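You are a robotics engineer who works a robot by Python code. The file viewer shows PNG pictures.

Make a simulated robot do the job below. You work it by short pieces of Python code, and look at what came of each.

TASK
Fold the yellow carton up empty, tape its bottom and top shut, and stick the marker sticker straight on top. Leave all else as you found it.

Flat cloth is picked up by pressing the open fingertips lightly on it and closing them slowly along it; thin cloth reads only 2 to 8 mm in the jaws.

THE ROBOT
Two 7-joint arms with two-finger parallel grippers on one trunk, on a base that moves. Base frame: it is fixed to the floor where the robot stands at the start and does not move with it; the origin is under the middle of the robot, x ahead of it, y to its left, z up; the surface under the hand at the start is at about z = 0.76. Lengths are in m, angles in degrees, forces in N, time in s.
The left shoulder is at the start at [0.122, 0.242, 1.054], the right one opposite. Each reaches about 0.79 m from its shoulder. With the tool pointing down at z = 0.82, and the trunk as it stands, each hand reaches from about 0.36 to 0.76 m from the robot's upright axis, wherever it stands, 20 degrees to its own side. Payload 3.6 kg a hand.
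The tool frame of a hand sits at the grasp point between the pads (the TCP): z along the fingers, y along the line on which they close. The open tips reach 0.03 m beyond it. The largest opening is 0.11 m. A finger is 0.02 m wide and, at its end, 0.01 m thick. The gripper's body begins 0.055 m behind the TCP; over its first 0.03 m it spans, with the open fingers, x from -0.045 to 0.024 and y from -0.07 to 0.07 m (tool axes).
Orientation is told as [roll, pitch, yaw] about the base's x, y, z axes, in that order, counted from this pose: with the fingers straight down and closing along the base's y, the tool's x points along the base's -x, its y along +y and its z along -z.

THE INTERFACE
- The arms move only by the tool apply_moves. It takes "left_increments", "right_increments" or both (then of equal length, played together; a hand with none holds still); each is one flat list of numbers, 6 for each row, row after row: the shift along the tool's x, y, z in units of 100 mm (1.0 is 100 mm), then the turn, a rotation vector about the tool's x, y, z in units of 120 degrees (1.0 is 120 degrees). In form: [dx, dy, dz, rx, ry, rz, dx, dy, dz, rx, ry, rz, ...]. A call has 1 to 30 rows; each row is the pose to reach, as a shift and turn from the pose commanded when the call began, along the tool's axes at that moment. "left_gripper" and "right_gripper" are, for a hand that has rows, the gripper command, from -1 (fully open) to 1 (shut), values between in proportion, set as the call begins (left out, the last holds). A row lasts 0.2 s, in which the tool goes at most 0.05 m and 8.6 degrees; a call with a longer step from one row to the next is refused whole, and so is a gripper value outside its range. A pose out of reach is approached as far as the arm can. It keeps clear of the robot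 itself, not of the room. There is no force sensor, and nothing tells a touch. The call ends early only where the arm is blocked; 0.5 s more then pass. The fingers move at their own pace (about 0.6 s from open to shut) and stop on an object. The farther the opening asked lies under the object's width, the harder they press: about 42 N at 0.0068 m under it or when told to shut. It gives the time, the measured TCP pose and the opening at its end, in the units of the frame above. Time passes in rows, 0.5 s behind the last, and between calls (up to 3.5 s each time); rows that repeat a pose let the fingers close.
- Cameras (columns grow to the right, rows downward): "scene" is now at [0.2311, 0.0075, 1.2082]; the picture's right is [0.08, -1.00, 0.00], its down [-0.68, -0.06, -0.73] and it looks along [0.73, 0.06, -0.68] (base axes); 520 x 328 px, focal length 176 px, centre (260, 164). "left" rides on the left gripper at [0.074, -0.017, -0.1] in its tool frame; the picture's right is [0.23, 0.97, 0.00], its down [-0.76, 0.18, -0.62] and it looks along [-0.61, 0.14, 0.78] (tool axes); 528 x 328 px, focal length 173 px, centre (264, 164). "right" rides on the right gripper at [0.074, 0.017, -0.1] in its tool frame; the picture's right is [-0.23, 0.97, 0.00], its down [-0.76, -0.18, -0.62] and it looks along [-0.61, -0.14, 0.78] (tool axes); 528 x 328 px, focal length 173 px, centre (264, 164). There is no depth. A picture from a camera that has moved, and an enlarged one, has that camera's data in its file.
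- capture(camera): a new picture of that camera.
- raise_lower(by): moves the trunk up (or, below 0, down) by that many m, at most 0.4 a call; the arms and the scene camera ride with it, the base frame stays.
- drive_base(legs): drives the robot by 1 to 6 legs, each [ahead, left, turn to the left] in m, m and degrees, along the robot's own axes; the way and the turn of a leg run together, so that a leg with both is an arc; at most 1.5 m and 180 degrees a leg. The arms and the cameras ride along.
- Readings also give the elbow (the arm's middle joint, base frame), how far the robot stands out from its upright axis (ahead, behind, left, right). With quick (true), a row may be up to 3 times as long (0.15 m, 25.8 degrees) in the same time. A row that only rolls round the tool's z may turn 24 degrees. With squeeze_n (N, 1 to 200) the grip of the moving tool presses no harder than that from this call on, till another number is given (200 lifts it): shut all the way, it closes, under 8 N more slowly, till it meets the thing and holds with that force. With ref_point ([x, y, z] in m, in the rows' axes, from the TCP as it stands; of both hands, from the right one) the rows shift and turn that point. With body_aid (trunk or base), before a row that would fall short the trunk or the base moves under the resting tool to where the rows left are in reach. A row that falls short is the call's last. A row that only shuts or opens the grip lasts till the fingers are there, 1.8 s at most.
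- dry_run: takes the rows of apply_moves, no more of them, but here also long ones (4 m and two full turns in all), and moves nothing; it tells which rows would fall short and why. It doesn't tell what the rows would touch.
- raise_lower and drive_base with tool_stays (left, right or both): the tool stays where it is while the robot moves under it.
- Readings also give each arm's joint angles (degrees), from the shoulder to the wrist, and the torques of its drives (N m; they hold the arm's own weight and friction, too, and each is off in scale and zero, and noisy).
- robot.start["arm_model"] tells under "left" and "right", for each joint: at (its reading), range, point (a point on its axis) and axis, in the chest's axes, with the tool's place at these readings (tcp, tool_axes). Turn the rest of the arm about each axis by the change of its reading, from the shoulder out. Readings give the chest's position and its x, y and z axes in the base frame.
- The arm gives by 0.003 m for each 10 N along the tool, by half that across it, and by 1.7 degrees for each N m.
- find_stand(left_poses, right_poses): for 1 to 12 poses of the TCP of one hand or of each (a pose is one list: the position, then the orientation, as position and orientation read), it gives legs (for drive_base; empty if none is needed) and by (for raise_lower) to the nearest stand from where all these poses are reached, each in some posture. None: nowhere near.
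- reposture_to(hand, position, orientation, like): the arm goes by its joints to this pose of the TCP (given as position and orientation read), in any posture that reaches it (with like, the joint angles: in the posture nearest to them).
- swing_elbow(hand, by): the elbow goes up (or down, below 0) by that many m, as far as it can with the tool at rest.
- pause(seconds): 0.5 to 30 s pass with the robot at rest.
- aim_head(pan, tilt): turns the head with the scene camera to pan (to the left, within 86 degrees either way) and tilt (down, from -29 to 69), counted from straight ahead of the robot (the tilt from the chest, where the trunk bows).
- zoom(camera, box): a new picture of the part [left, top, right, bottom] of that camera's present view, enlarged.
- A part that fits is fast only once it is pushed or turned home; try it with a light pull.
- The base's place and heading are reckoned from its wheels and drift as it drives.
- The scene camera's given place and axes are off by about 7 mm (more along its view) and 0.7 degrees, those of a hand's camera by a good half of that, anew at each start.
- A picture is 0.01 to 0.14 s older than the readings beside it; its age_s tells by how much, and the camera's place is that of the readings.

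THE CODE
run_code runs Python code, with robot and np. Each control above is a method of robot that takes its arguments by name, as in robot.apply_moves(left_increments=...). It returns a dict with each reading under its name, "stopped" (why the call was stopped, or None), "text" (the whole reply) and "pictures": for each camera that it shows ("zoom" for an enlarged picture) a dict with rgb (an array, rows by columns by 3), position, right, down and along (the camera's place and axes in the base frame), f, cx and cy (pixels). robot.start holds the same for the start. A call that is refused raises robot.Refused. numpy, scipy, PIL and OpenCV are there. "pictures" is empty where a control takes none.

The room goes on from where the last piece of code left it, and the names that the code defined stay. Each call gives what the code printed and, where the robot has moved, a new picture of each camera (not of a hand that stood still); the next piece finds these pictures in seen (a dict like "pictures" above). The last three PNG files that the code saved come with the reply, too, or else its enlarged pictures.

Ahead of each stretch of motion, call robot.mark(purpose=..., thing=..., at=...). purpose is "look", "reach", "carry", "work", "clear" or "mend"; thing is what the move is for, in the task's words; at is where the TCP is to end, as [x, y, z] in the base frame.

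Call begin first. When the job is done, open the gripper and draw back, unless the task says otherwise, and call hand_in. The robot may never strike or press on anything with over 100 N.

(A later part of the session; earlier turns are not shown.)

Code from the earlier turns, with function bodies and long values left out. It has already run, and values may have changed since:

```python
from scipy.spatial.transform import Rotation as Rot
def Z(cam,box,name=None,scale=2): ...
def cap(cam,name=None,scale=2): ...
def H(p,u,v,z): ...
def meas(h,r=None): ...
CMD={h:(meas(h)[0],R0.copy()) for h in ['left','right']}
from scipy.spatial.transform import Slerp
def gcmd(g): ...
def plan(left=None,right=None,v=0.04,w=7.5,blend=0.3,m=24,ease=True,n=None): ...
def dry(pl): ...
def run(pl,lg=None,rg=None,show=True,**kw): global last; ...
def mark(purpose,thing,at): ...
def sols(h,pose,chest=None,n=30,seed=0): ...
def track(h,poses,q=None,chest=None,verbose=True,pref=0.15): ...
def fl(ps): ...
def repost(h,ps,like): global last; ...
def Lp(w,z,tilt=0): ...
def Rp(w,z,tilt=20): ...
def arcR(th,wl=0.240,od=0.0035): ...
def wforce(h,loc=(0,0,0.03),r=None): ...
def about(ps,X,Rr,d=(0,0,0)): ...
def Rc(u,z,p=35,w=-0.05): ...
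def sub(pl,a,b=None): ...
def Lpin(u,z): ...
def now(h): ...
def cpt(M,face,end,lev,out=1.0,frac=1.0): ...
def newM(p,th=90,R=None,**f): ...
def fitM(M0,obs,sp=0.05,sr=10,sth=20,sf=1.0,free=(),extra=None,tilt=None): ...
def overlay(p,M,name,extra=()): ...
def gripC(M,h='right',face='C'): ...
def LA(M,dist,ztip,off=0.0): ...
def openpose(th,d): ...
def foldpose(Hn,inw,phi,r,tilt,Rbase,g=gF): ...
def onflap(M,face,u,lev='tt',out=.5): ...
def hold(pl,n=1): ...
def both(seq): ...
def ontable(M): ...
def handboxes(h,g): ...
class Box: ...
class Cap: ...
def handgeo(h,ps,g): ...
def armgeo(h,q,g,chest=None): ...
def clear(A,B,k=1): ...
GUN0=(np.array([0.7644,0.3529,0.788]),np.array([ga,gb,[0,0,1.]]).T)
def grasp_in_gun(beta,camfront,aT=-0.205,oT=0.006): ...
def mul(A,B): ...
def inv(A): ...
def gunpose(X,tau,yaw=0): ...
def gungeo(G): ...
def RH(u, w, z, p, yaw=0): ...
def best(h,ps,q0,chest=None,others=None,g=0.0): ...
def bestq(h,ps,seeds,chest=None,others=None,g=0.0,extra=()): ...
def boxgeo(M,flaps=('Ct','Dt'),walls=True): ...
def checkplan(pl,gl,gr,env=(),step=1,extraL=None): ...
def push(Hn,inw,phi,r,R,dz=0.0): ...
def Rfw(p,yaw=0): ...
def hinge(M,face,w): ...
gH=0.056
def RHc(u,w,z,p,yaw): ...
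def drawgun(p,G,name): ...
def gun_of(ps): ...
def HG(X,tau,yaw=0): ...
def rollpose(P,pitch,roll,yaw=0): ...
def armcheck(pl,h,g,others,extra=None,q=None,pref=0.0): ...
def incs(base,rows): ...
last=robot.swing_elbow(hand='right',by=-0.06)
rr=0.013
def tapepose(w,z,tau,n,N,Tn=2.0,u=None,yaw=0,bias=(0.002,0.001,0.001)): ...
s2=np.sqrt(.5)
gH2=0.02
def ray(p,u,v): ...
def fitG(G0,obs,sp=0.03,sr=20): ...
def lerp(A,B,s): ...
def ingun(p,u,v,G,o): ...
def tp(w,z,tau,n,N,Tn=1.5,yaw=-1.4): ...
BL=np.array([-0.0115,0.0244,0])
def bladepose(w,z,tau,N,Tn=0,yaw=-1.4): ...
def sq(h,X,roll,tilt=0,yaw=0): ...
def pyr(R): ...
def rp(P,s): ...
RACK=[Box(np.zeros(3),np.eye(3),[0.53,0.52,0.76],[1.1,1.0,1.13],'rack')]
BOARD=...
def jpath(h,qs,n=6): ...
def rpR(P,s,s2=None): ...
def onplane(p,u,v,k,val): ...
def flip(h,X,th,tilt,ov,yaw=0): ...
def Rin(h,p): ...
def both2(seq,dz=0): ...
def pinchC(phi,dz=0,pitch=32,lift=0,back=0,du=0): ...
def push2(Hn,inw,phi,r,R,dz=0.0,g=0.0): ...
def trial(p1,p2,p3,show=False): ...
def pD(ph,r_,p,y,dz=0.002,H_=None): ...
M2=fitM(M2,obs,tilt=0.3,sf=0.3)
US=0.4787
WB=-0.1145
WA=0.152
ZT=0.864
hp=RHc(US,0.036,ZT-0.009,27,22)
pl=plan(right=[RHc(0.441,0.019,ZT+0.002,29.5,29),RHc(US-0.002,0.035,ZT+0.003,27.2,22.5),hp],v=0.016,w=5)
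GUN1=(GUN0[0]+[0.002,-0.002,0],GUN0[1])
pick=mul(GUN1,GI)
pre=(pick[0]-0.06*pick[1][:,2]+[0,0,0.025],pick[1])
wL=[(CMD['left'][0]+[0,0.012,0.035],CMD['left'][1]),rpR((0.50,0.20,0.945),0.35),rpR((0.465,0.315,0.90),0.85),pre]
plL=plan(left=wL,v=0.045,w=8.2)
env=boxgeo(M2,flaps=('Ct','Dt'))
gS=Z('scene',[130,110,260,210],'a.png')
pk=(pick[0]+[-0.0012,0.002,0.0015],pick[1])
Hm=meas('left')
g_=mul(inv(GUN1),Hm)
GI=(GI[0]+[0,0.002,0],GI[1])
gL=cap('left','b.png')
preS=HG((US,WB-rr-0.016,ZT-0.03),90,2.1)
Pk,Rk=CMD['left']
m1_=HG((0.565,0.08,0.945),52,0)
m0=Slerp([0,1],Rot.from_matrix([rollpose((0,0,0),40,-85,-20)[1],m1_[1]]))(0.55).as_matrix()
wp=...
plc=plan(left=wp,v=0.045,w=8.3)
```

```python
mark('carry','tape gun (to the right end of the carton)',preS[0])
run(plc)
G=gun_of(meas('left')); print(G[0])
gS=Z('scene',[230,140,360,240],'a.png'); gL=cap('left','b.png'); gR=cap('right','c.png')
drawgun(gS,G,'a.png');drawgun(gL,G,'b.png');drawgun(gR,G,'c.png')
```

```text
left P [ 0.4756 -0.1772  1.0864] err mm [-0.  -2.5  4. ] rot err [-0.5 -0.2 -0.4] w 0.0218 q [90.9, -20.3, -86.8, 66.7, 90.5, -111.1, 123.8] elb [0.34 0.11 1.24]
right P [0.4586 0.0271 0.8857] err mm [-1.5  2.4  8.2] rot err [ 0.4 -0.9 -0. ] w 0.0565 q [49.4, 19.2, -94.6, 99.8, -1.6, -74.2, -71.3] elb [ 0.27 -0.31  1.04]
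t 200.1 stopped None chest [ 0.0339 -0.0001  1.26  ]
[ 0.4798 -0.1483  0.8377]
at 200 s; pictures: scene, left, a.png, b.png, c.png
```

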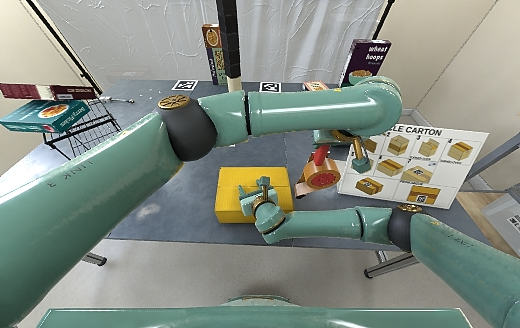

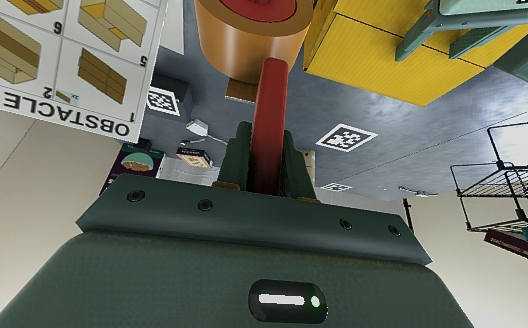

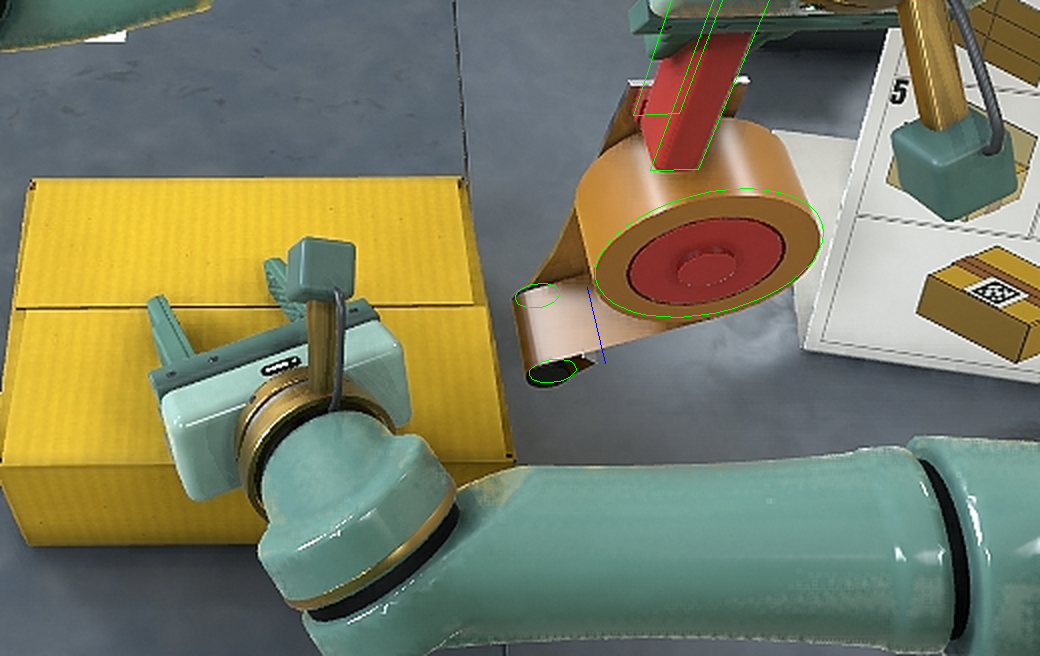

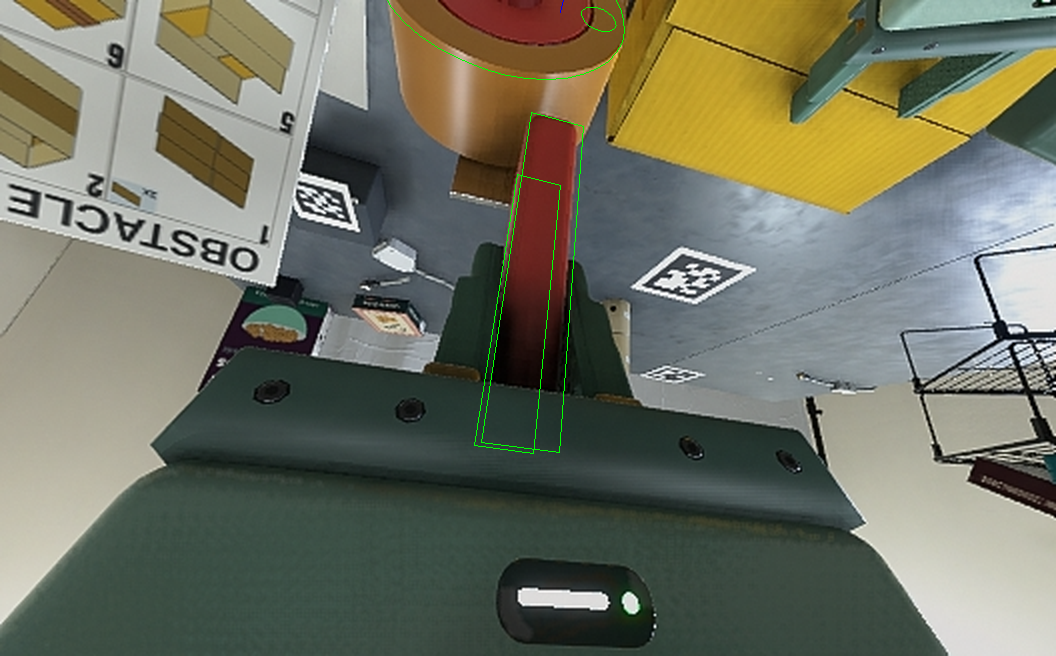

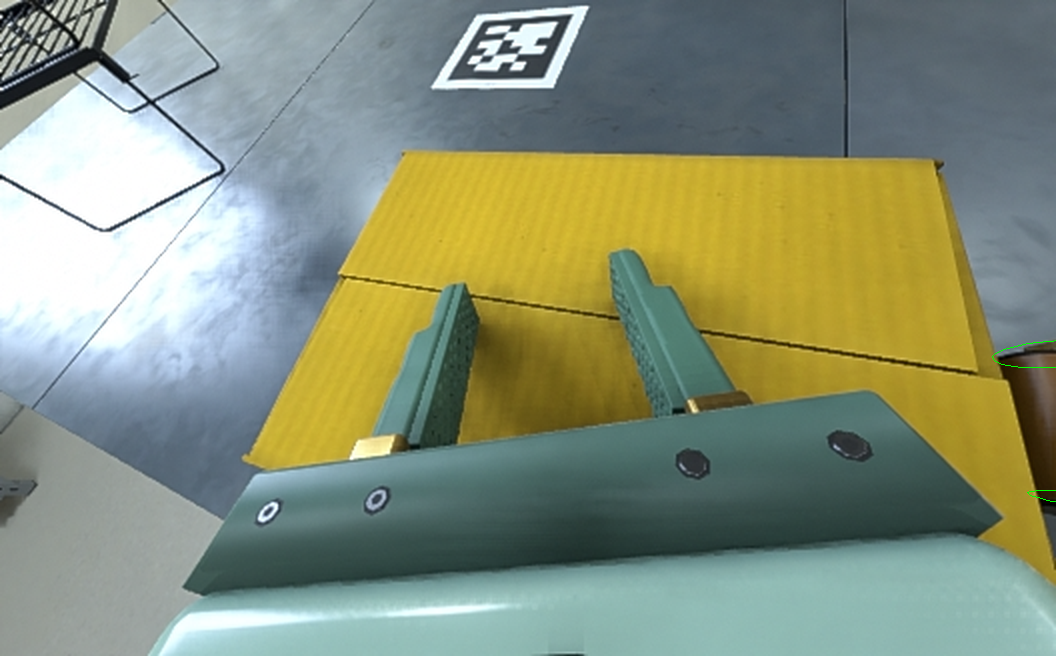

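```python
def t2(w,z,tau,n,N,Tn=2.0,yaw=0.6,bias=(0.001,-0.0015,0.001)):
    return tapepose(w,z,tau,n,N,Tn,u=0.4787-0.0095*(w-0.02),yaw=yaw,bias=bias)
wpA=[t2(WB-rr-0.003,ZT-0.045,90,(-1,0),0,0,2.1),t2(WB-rr,ZT-0.045,90,(-1,0),4.2,0,2.1)]
plA=plan(left=wpA,v=0.012,w=5,blend=0.1)
mark('work','tape gun (tape the top of the carton)',t2(WB+0.034,ZT+rr,76,(0,1),10)[0])
run(plA)
G=gun_of(meas('left')); print(G[0],last['left_joint torques'])
WBm=G[0][1]+rr; print('wall by contact',WBm); assert abs(WBm-WB)<0.005
wpB=[t2(WBm-rr,ZT-0.004,89,(-1,0),4.2,2,2.1),t2(WBm+0.002-rr*s2,ZT-0.002+rr*s2,86,(-1,1),5.5,2,1.5),t2(WBm+0.006,ZT+rr,82,(0,1),8,bias=(0.001,0,0.001)),t2(-0.082,ZT+rr,76,(0,1),10,bias=(0.001,0.001,0.001))]
plB=plan(left=wpB,v=0.012,w=3,blend=0.2)
armcheck(plB,'left',0.022,{'right':armgeo('right',last['right_joint angles'],gH)},extra=lambda ps:gungeo(gun_of(ps)))
run(plB)
print(gun_of(meas('left'))[0],last['left_joint torques'])
z1=Z('scene',[240,150,330,215],'a.png'); gR=cap('right','b.png')
```

```text
left P [ 0.4745 -0.1505  1.0691] err mm [-1.2 -2.6  2.7] rot err [-2.2  0.  -0.2] w 0.0219 q [88.9, -13.7, -88.0, 75.9, 88.8, -109.9, 126.8] elb [0.35 0.14 1.23]
right P [0.4584 0.027  0.8862] err mm [-1.7  2.3  8.7] rot err [ 0.4 -0.9  0. ] w 0.0565 q [49.4, 19.2, -94.6, 99.8, -1.7, -74.2, -71.3] elb [ 0.27 -0.31  1.04]
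t 201.4 stopped None chest [ 0.0329 -0.0001  1.2608]
[ 0.4777 -0.1288  0.8197] [18.04, -0.35, 8.84, 0.2, -0.56, -1.78, -0.48]
wall by contact -0.11580177585473665
3 [  93  -13  -86   77   95 -115  128] e 0.000 elb [0.35 0.14 1.25] wr [ 0.38 -0.15  1.27]
7 [  93   -2  -83   91   94 -112  129] e 0.000 elb [0.36 0.2  1.25] wr [ 0.38 -0.09  1.29]
11 [  90    8  -81  102   91 -109  129] e 0.000 elb [0.36 0.26 1.23] wr [ 0.38 -0.03  1.28]
13 [  88   12  -80  106   90 -107  129] e 0.000 elb [0.36 0.28 1.23] wr [ 0.38 -0.01  1.28]
{'right': ((0.008, 'g.nose', 'r.body'), 12)}
left P [ 0.4733 -0.0435  1.1258] err mm [-0.8  1.1  6.7] rot err [-1.4 -0.2 -0.2] w 0.0218 q [89.1, 12.6, -79.2, 106.2, 89.7, -106.2, 128.7] elb [0.37 0.28 1.23]
right P [0.4572 0.0267 0.886 ] err mm [-3.   2.1  8.5] rot err [ 0.4 -0.9  0. ] w 0.0565 q [49.4, 19.2, -94.6, 99.7, -1.7, -74.2, -71.2] elb [ 0.27 -0.31  1.04]
t 204.6 stopped None chest [0.0326 0.0001 1.2606]
[ 0.4785 -0.0796  0.8781] [13.81, -0.42, 6.56, 0.12, 0.03, -0.46, -0.13]
at 205 s; pictures: scene, left, a.png, b.png
```

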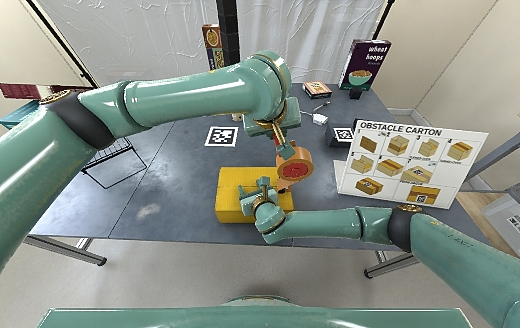

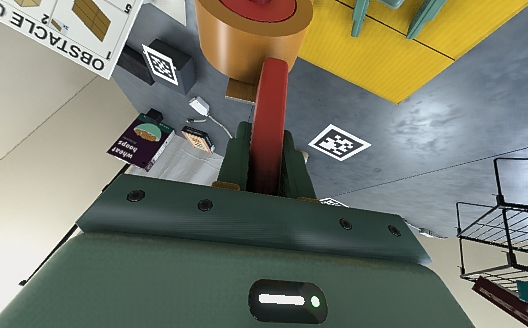

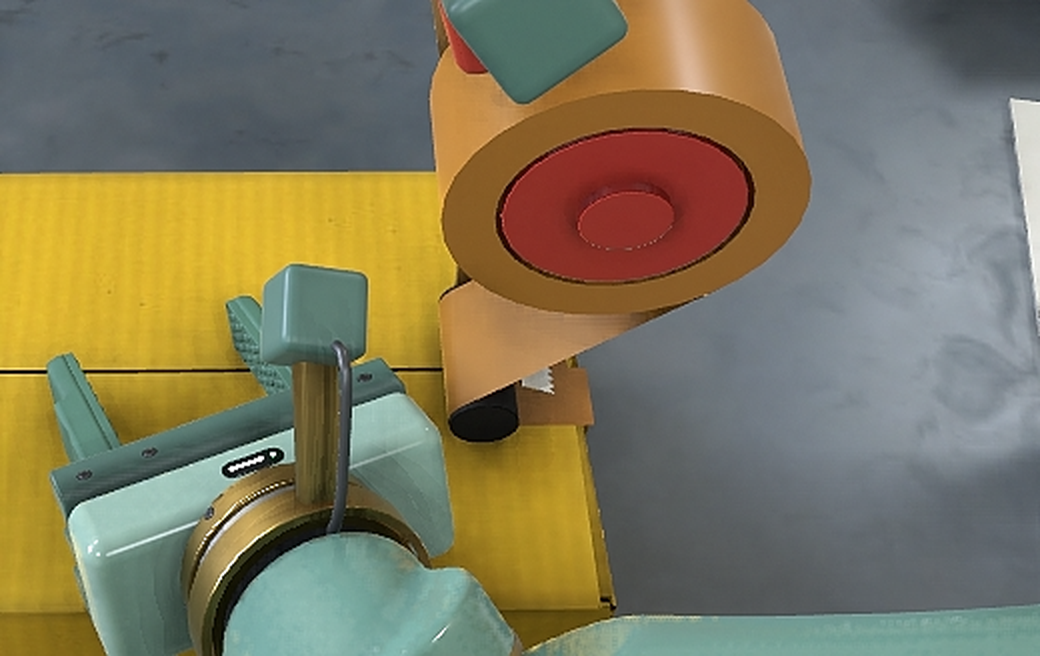

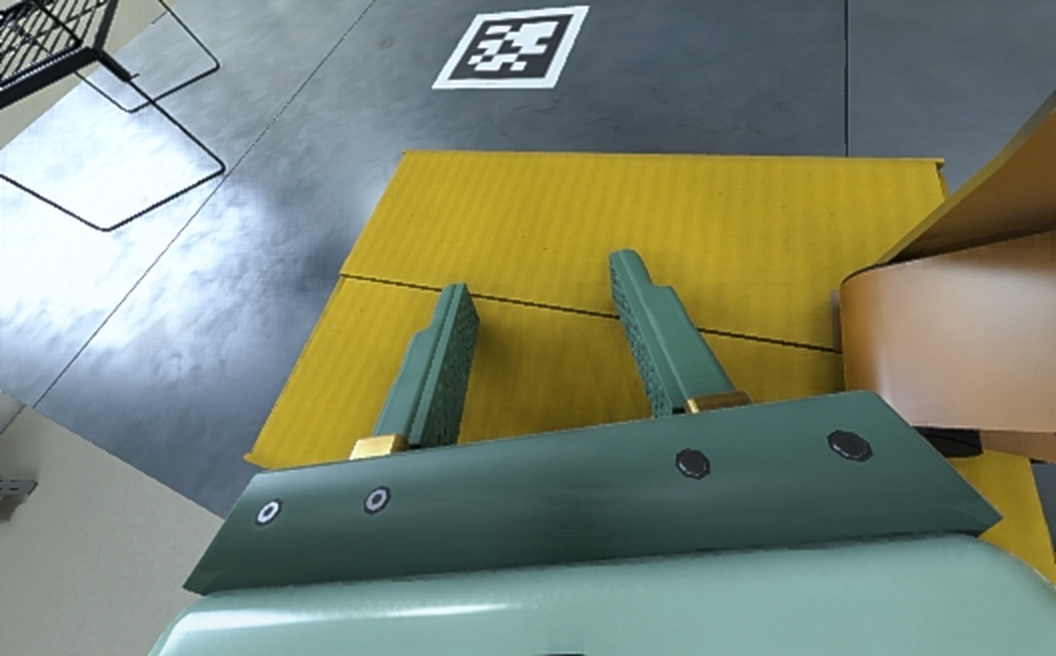

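```python
ZT=0.865
hp2=RHc(US-0.060,0.025,ZT-0.0085,32,30)
plR=plan(right=[RHc(US-0.008,0.035,ZT+0.004,27.5,23),RHc(US-0.057,0.026,ZT+0.005,31.5,29.5),hp2],v=0.022,w=6)
mark('work','near flap of the yellow carton (steady it clear of the tape gun)',hp2[0])
run(plR,rg=gcmd(gH2))
Gm=gun_of(meas('left')); print(Gm[0])
assert abs(Gm[0][2]-0.878)<0.004 and meas('right')[0][2]-CMD['right'][0][2]>0.003
bT=(0.001,0.001,0.0)
wpC=[t2(0.02,ZT+rr,66,(0,1),9,bias=bT),t2(WA-0.03,ZT+rr,55,(0,1),7,bias=bT)]
plC=plan(left=wpC,v=0.02,w=3,blend=0.2)
armcheck(plC,'left',0.022,{'right':armgeo('right',last['right_joint angles'],gH2)},extra=lambda ps:gungeo(gun_of(ps)))
mark('work','tape gun (tape the top of the carton)',wpC[-1][0])
run(plC)
G=gun_of(meas('left')); print(G[0],last['left_joint torques'])
z1=Z('scene',[190,140,310,230],'a.png'); gR=cap('right','b.png'); gL=cap('left','c.png'); drawgun(z1,G,'a.png'); drawgun(gR,G,'b.png')
```

```text
left P [ 0.4736 -0.0435  1.1259] err mm [-0.5  1.   6.8] rot err [-1.3 -0.1 -0.1] w 0.0218 q [89.1, 12.6, -79.1, 106.1, 89.7, -106.2, 128.6] elb [0.36 0.28 1.23]
right P [0.3993 0.0136 0.8878] err mm [-3.9  1.7  6.9] rot err [ 0.4 -0.7 -0. ] w 0.02 q [49.2, 25.8, -97.9, 112.4, 2.9, -74.4, -77.2] elb [ 0.25 -0.35  1.05]
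t 206.0 stopped None chest [0.0329 0.0002 1.2608]
[ 0.4783 -0.0789  0.8781]
3 [  84   27  -76  117   87 -101  123] e 0.000 elb [0.34 0.36 1.21] wr [0.38 0.08 1.27]
7 [ 77  43 -69 124  85 -90 112] e 0.000 elb [0.29 0.44 1.19] wr [0.38 0.17 1.26]
11 [ 69  60 -63 126  86 -74  94] e 0.000 elb [0.22 0.5  1.19] wr [0.38 0.26 1.24]
15 [ 62  72 -59 123  94 -58  74] e 0.000 elb [0.16 0.53 1.21] wr [0.38 0.34 1.23]
{'right': ((0.017, 'g.nose', 'r.f1'), 4)}
left P [0.4715 0.2459 1.0945] err mm [ 0.3 -1.4  3.7] rot err [-2.5 -0.3 -0.2] w 0.0218 q [61.5, 73.1, -58.7, 122.6, 95.6, -55.2, 72.3] elb [0.16 0.53 1.21]
right P [0.3991 0.014  0.8892] err mm [-4.1  2.1  8.3] rot err [ 0.4 -0.8 -0. ] w 0.02 q [49.2, 25.7, -97.9, 112.3, 2.7, -74.4, -77.1] elb [ 0.26 -0.35  1.05]
t 209.6 stopped None chest [0.033  0.0001 1.2606]
[0.4774 0.1194 0.8785] [9.09, 6.23, 6.68, 0.02, -0.79, -1.31, -0.45]
at 210 s; pictures: scene, right, left, c.png, a.png, b.png
```

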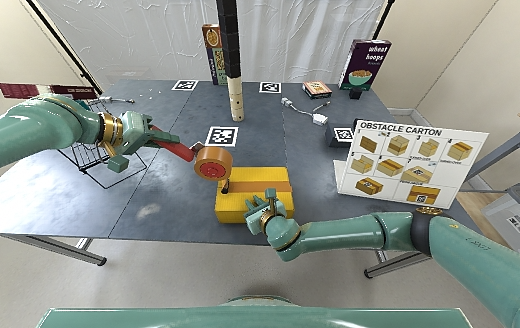

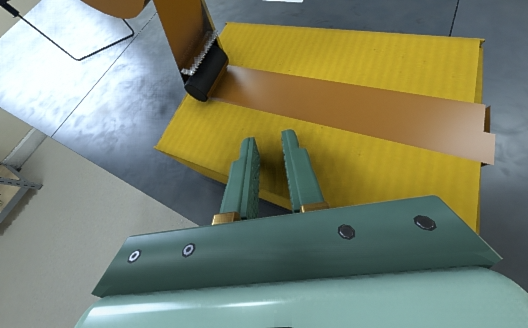

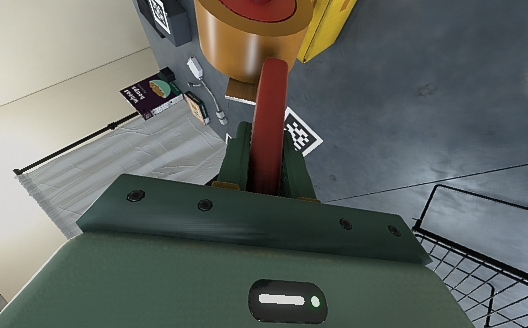

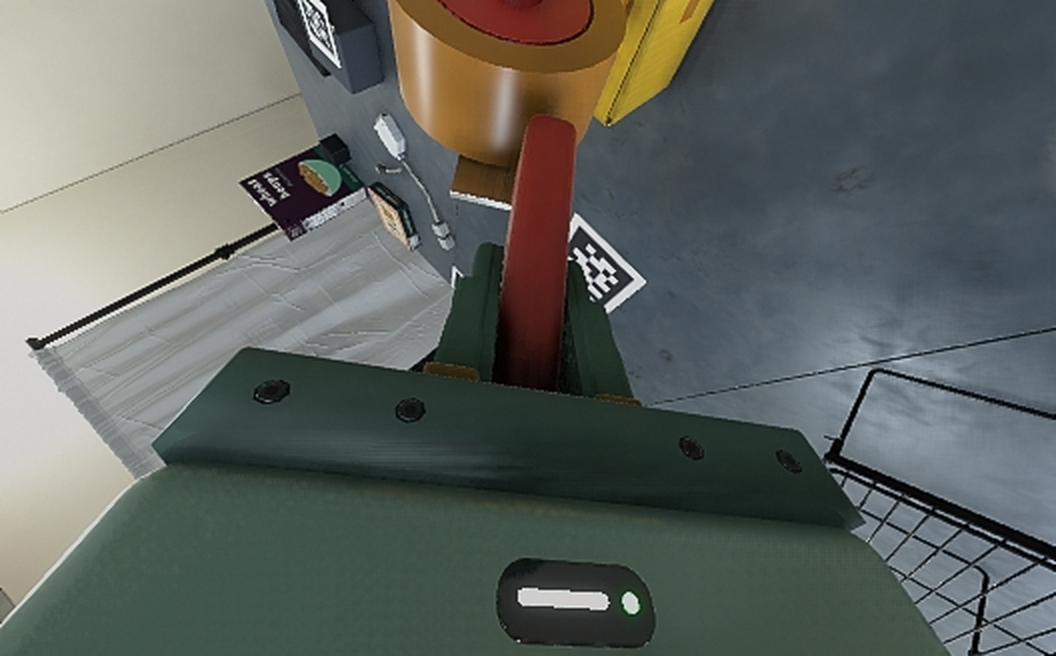

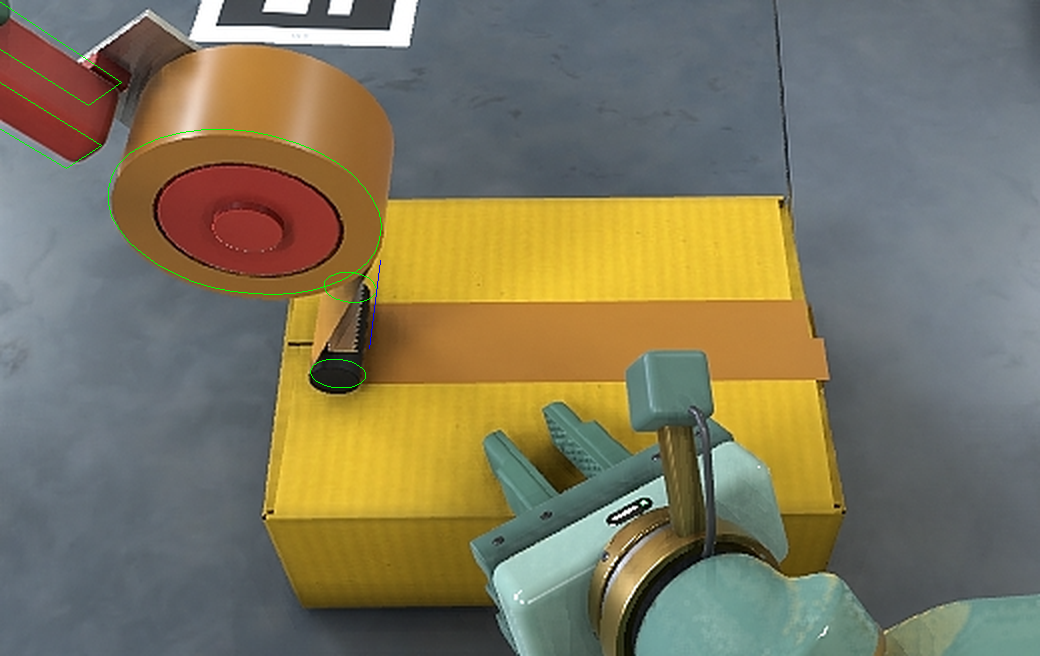

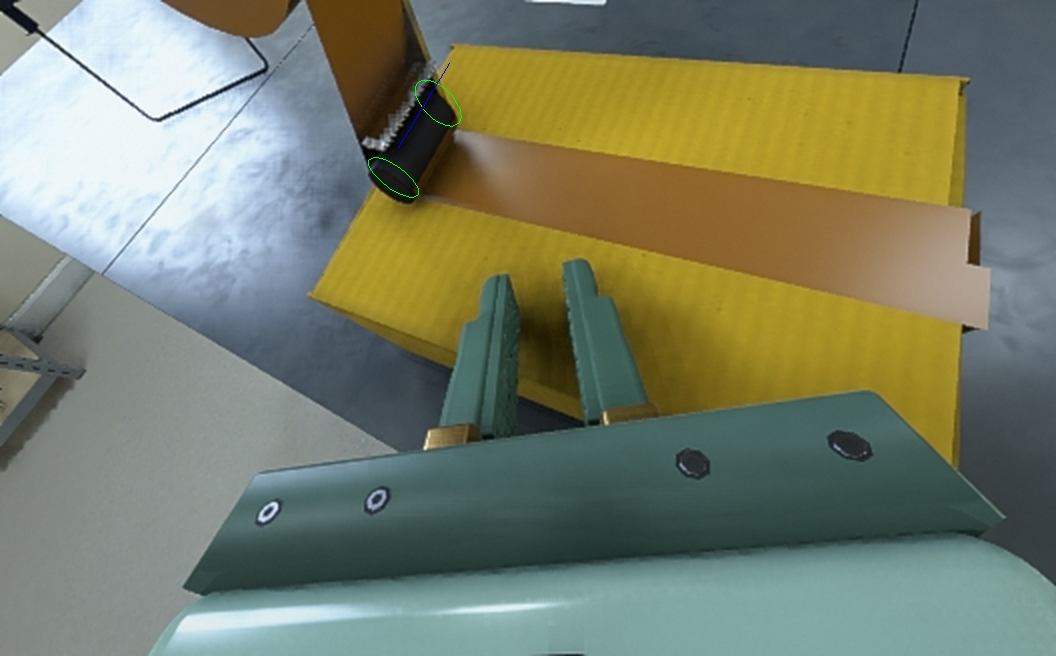

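```python
z2=Z('scene',[212,172,242,198],'a.png')
print('C end',H(z1,288,343,0.865),'wall edge',H(z1,283,344,0.8585),'near corner',H(z1,262,517,0.862),'far corner',H(gR,451,46,0.862),H(gL,608,126,0.862),'roller',H(z1,337,376,0.8785))
def simcorner(rows,WAx,ZTx,T=2.0,bias=np.zeros(3)):
    """quasi-static roller on the carton's outline"""
    out=[];x=None
    S=[(WAx-d,ZTx+rr,0,1) for d in np.arange(0.06,0,-0.0003)]+[(WAx+rr*np.sin(a),ZTx+rr*np.cos(a),np.sin(a),np.cos(a)) for a in np.linspace(0,np.pi/2,80)]+[(WAx+rr,ZTx-d,1,0) for d in np.arange(0.0003,0.08,0.0003)]
    S=np.array(S); i=0
    for ps in rows:
        X,Rg=gun_of(ps); X=X+bias; a=Rg[1:,0];b=Rg[1:,1]
        while True:
            d=X[1:]-S[i,:2]; F=(d@a)/0.00035*a+(d@b)/0.0022*b; t=np.array([S[i,3],-S[i,2]])
            if F@t>T and i<len(S)-1: i+=1
            else: break
        out.append((round(S[i,0],4),round(S[i,1],4),'N %.1f'%(-F@S[i,2:]),'Fb %.1f'%(F@b)))
    return out
WA=0.1515
def t3(w,z,tau,n,N,Tn=2.0,yaw=2.1): return t2(w,z,tau,n,N,Tn,yaw,bias=(0.001,0.0,-0.001))
wpD=[t3(WA-0.002,ZT+rr,52,(0,1),4.5,2,1),t3(WA+0.0095,ZT+0.0085,49,(1,1),2,2.5,1.5),t3(WA+0.0135,ZT-0.003,47,(1,0),2,3),t3(WA+rr,ZT-0.014,46,(1,0),4.5),t3(WA+rr,ZT-0.044,45,(1,0),5)]
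plD=plan(left=wpD,v=0.012,w=2,blend=0.15)
for dw in (-0.003,0,0.003):
    print(dw,simcorner(plD['left'],WA+dw,ZT-0.001))
armcheck(plD,'left',0.022,{}); dry(plD)
```

```text
C end [0.4784 0.1495 0.865 ] wall edge [0.482  0.1538 0.8585] near corner [0.3872 0.148  0.862 ] far corner [0.5702 0.1553 0.862 ] [0.5729 0.1546 0.862 ] roller [0.4511 0.1197 0.8785]
-0.003 [(np.float64(0.1269), np.float64(0.877), 'N 5.4', 'Fb -4.7'), (np.float64(0.1362), np.float64(0.877), 'N 4.7', 'Fb -4.1'), (np.float64(0.1452), np.float64(0.877), 'N 3.5', 'Fb -3.5'), (np.float64(0.1542), np.float64(0.8757), 'N 1.9', 'Fb -2.3'), (np.float64(0.1578), np.float64(0.8731), 'N -4.0', 'Fb -2.2'), (np.float64(0.1599), np.float64(0.8702), 'N -2.4', 'Fb -2.6'), (np.float64(0.1615), np.float64(0.8625), 'N -0.8', 'Fb -1.8'), (np.float64(0.1615), np.float64(0.8505), 'N 1.9', 'Fb 0.3'), (np.float64(0.1615), np.float64(0.8397), 'N 2.2', 'Fb 0.4'), (np.float64(0.1615), np.float64(0.8289), 'N 2.4', 'Fb 0.5'), (np.float64(0.1615), np.float64(0.8241), 'N 2.5', 'Fb 0.5')]
0 [(np.float64(0.1269), np.float64(0.877), 'N 5.4', 'Fb -4.7'), (np.float64(0.1362), np.float64(0.877), 'N 4.7', 'Fb -4.1'), (np.float64(0.1452), np.float64(0.877), 'N 3.5', 'Fb -3.5'), (np.float64(0.1528), np.float64(0.8769), 'N 3.1', 'Fb -3.2'), (np.float64(0.1592), np.float64(0.8745), 'N 1.9', 'Fb -2.1'), (np.float64(0.1636), np.float64(0.8688), 'N 1.6', 'Fb -1.0'), (np.float64(0.1645), np.float64(0.8604), 'N 1.4', 'Fb -0.1'), (np.float64(0.1645), np.float64(0.8484), 'N 4.3', 'Fb 1.9'), (np.float64(0.1645), np.float64(0.8376), 'N 4.5', 'Fb 2.0'), (np.float64(0.1645), np.float64(0.8268), 'N 4.8', 'Fb 2.1'), (np.float64(0.1645), np.float64(0.822), 'N 5.0', 'Fb 2.1')]
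0.003 [(np.float64(0.1269), np.float64(0.877), 'N 5.4', 'Fb -4.7'), (np.float64(0.1362), np.float64(0.877), 'N 4.7', 'Fb -4.1'), (np.float64(0.1452), np.float64(0.877), 'N 3.5', 'Fb -3.5'), (np.float64(0.1524), np.float64(0.877), 'N 3.0', 'Fb -3.4'), (np.float64(0.1568), np.float64(0.8768), 'N 3.9', 'Fb -3.6'), (np.float64(0.1568), np.float64(0.8768), 'N 8.5', 'Fb -5.7'), (np.float64(0.1568), np.float64(0.8768), 'N 22.1', 'Fb -7.8'), (np.float64(0.1568), np.float64(0.8768), 'N 44.4', 'Fb -9.6'), (np.float64(0.1568), np.float64(0.8768), 'N 64.3', 'Fb -13.0'), (np.float64(0.1568), np.float64(0.8768), 'N 83.8', 'Fb -16.4'), (np.float64(0.1568), np.float64(0.8768), 'N 92.5', 'Fb -18.0')]
3 [ 58  79 -58 119 104 -50  59] e 0.000 elb [0.13 0.54 1.22] wr [0.37 0.39 1.21]
7 [ 51  82 -60 114 113 -38  41] e 0.000 elb [0.11 0.55 1.22] wr [0.37 0.42 1.17]
10 [ 48  81 -61 112 115 -33  34] e 0.000 elb [0.11 0.55 1.21] wr [0.37 0.43 1.14]
{}
DRY 11 every row is in reach
at 210 s; pictures: scene, a.png
```

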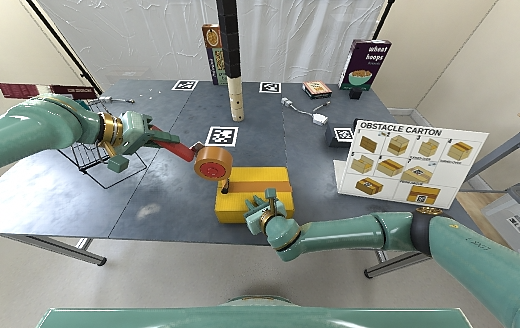

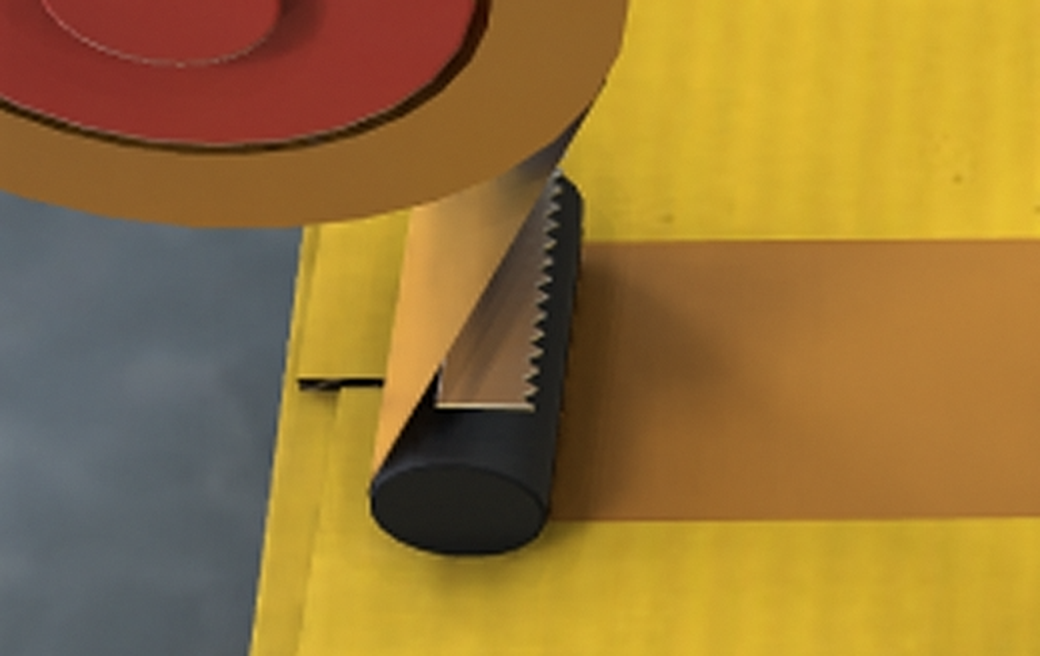

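```python
WA=0.1522
wpD1=[t3(WA-0.001,ZT+rr,52,(0,1),4.5,2,1),t3(WA+0.0115,ZT+0.009,49.5,(1,1),1.5,2.5,1.5),t3(WA+0.0165,ZT-0.003,47.5,(1,0),0.5,3)]
wpD2=[t3(WA+rr,ZT-0.011,46,(1,0),5),t3(WA+rr,ZT-0.044,45,(1,0),5.3)]
plD1=plan(left=wpD1,v=0.012,w=2,blend=0.15)
sv=dict(CMD); CMD['left']=plD1['left'][-1]; plD2=plan(left=wpD2,v=0.011,w=2,blend=0.15); CMD.update(sv)
for dw in (-0.003,0,0.003): print(dw,[(float(a),float(b),c) for a,b,c,d in simcorner(plD1['left']+plD2['left'],WA+dw,ZT-0.002)])
run(plD1)
G=gun_of(meas('left')); print(G[0],last['left_joint torques'])
assert G[0][2]<ZT+0.004 and last['left_width']<0.0225
run(plD2)
G=gun_of(meas('left')); print(G[0],'tau',np.degrees(np.arcsin(-G[1][2,0])),last['left_joint torques'])
z1=Z('scene',[185,155,255,210],'a.png'); gR=cap('right','b.png'); gL=cap('left','c.png')
```

```text
-0.003 [(0.1276, 0.876, 'N 4.4'), (0.1366, 0.876, 'N 3.8'), (0.1453, 0.876, 'N 2.8'), (0.1547, 0.8748, 'N -0.1'), (0.1579, 0.8726, 'N -8.0'), (0.1592, 0.8713, 'N -12.2'), (0.1612, 0.868, 'N -6.8'), (0.1618, 0.8661, 'N -6.2'), (0.1622, 0.8597, 'N 0.4'), (0.1622, 0.8489, 'N 2.7'), (0.1622, 0.8387, 'N 2.7'), (0.1622, 0.8285, 'N 2.6'), (0.1622, 0.824, 'N 2.7')]
0 [(0.1276, 0.876, 'N 4.4'), (0.1366, 0.876, 'N 3.8'), (0.1453, 0.876, 'N 2.8'), (0.154, 0.8759, 'N 1.8'), (0.1599, 0.8735, 'N -2.4'), (0.162, 0.8715, 'N -6.3'), (0.1646, 0.8668, 'N -2.7'), (0.1651, 0.8645, 'N -3.0'), (0.1652, 0.8576, 'N 2.7'), (0.1652, 0.8468, 'N 5.1'), (0.1652, 0.8366, 'N 5.1'), (0.1652, 0.8264, 'N 5.1'), (0.1652, 0.8219, 'N 5.2')]
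0.003 [(0.1276, 0.876, 'N 4.4'), (0.1366, 0.876, 'N 3.8'), (0.1453, 0.876, 'N 2.8'), (0.1537, 0.876, 'N 2.0'), (0.1598, 0.8752, 'N 1.7'), (0.1645, 0.8721, 'N -0.3'), (0.168, 0.8651, 'N 0.2'), (0.1682, 0.8627, 'N -0.6'), (0.1682, 0.8555, 'N 4.9'), (0.1682, 0.8444, 'N 7.0'), (0.1682, 0.8345, 'N 7.5'), (0.1682, 0.8243, 'N 7.5'), (0.1682, 0.8198, 'N 7.6')]
left P [0.4689 0.3154 1.0609] err mm [ 2.1 -0.1 -3.1] rot err [-0.5  0.  -0.4] w 0.0218 q [52.2, 82.3, -58.2, 114.6, 114.1, -40.8, 42.5] elb [0.11 0.55 1.23]
right P [0.3996 0.0143 0.8892] err mm [-3.7  2.4  8.3] rot err [ 0.4 -0.8 -0. ] w 0.02 q [49.2, 25.8, -97.8, 112.3, 2.7, -74.4, -77.1] elb [ 0.26 -0.35  1.05]
t 212.4 stopped None chest [0.0335 0.002  1.2605]
[0.4771 0.1688 0.8581] [10.93, 6.84, 13.06, 1.07, 0.71, 1.39, 0.2]
left P [0.4688 0.3153 1.0198] err mm [ 2.1  1.5 -2.1] rot err [ 0.3  0.  -0. ] w 0.0218 q [47.0, 80.2, -60.0, 111.7, 114.3, -33.8, 34.7] elb [0.12 0.55 1.21]
right P [0.3995 0.0145 0.8892] err mm [-3.7  2.6  8.3] rot err [ 0.4 -0.8 -0. ] w 0.02 q [49.2, 25.8, -97.8, 112.4, 2.7, -74.4, -77.1] elb [ 0.26 -0.35  1.05]
t 213.7 stopped None chest [0.0336 0.0022 1.2605]
[0.4784 0.1629 0.8214] tau 45.301438056939375 [10.81, 7.03, 12.0, 2.71, 1.27, 1.65, 0.39]
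at 214 s; pictures: scene, left, a.png, b.png, c.png
```

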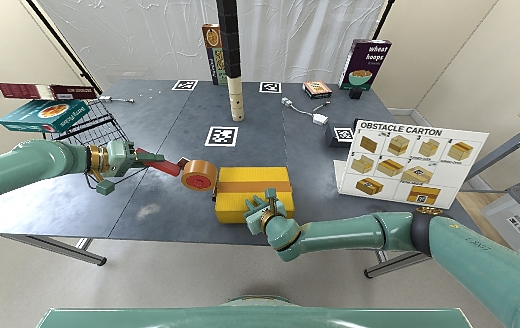

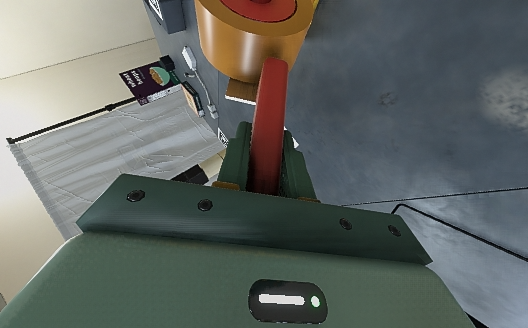

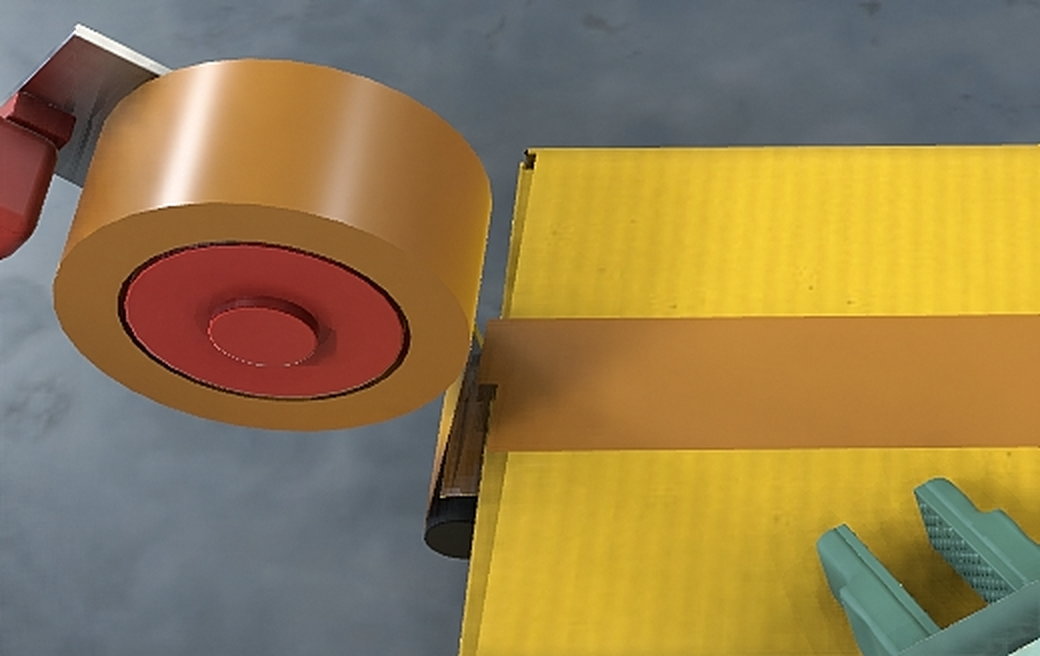

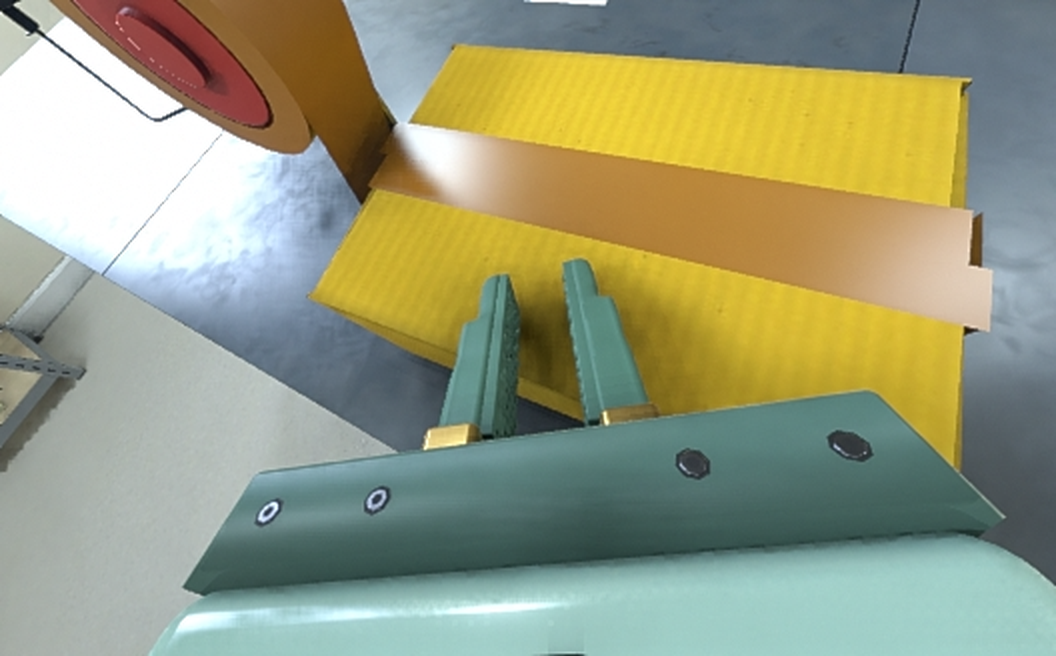

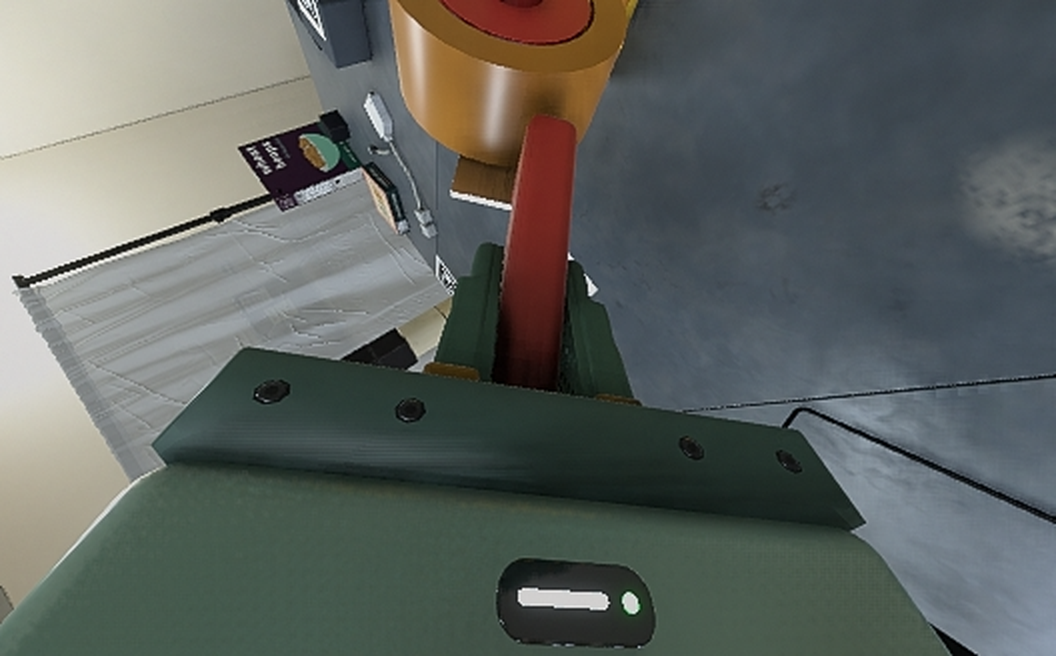

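```python
def blade2(w,z,tau,N):
    Rg=gunpose((0,0,0),tau)[1]; d=Rg@BL; return t3(w-d[1],z-d[2],tau,(1,0),N,0)
WA=0.150; zb=0.8214+0.0236
wpE=[blade2(WA+0.000,zb,54,3.5),blade2(WA+0.001,zb-0.002,63,4),blade2(WA+0.003,zb-0.004,72,4)]
plE=plan(left=wpE,v=0.025,w=5,blend=0.2)
mark('work','tape gun (cut the tape)',wpE[-1][0])
run(plE)
G=gun_of(meas('left')); print(G[0],'tau',np.degrees(np.arcsin(-G[1][2,0])),last['left_joint torques'])
z2=Z('scene',[195,165,245,210],'b.png')
Pq,Rq=CMD['left']; pl=plan(left=[(Pq+[0,0.024,-0.002],Rq)],v=0.015)
mark('clear','tape gun',pl['left'][-1][0]); run(pl)
z1=Z('scene',[190,165,240,210],'a.png'); gR=cap('right','c.png')
```

```text
left P [0.4727 0.2162 1.0716] err mm [2.1 4.5 0.1] rot err [1.2 0.2 0.2] w 0.0218 q [69.4, 59.8, -65.8, 126.1, 84.2, -85.7, 96.3] elb [0.22 0.5  1.19]
right P [0.3995 0.0146 0.8892] err mm [-3.7  2.7  8.3] rot err [ 0.4 -1.  -0.2] w 0.02 q [49.2, 25.8, -97.8, 112.3, 2.6, -74.5, -77.1] elb [ 0.26 -0.35  1.05]
t 215.5 stopped None chest [0.0333 0.0025 1.2606]
[0.4777 0.1741 0.8248] tau 73.18348453182723 [14.05, -1.63, 11.48, 2.14, 0.49, 2.36, 0.46]
left P [0.4717 0.236  1.0682] err mm [ 1.   0.3 -1.3] rot err [-0.9  0.1 -0.2] w 0.0218 q [66.7, 64.4, -64.0, 125.7, 84.5, -79.2, 90.0] elb [0.2  0.51 1.19]
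right P [0.3995 0.0141 0.8892] err mm [-3.7  2.2  8.3] rot err [ 0.5 -1.  -0.1] w 0.02 q [49.2, 25.8, -97.8, 112.4, 2.7, -74.4, -77.1] elb [ 0.25 -0.35  1.04]
t 216.5 stopped None chest [0.0336 0.0018 1.2605]
at 217 s; pictures: scene, left, b.png, a.png, c.png
```

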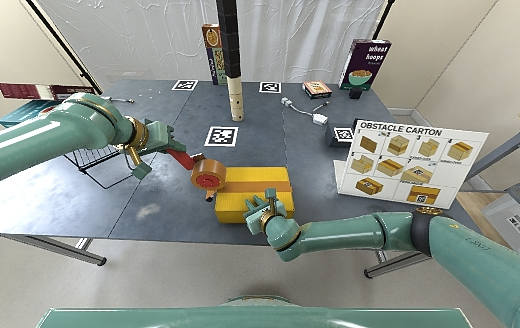

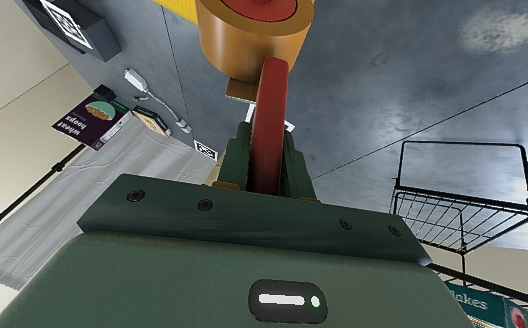

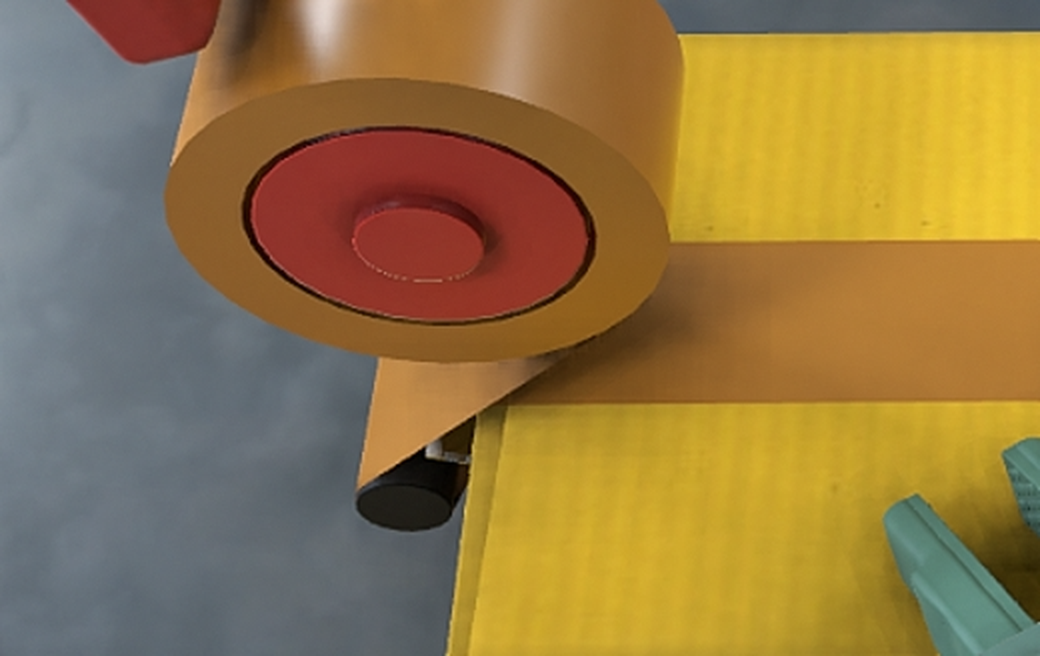

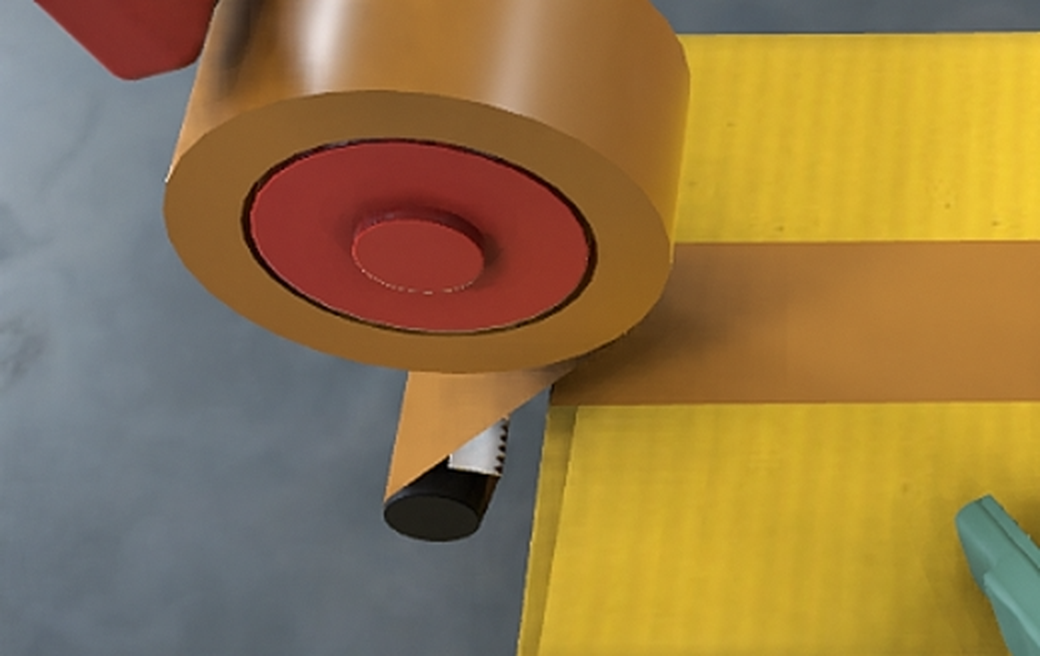

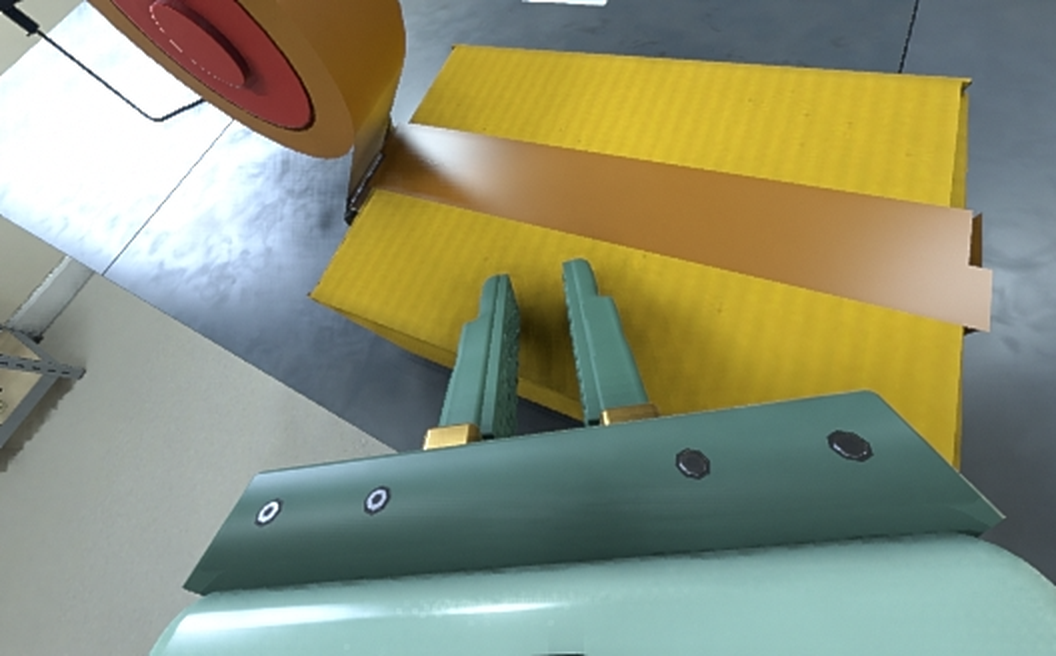

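```python
sS=Z('scene',[310,110,380,160],'a.png'); sL=Z('left',[20,0,140,75],'b.png'); zs=Z('scene',[335,112,490,215],'c.png')
```

```text
at 217 s; pictures: a.png, b.png, c.png
```

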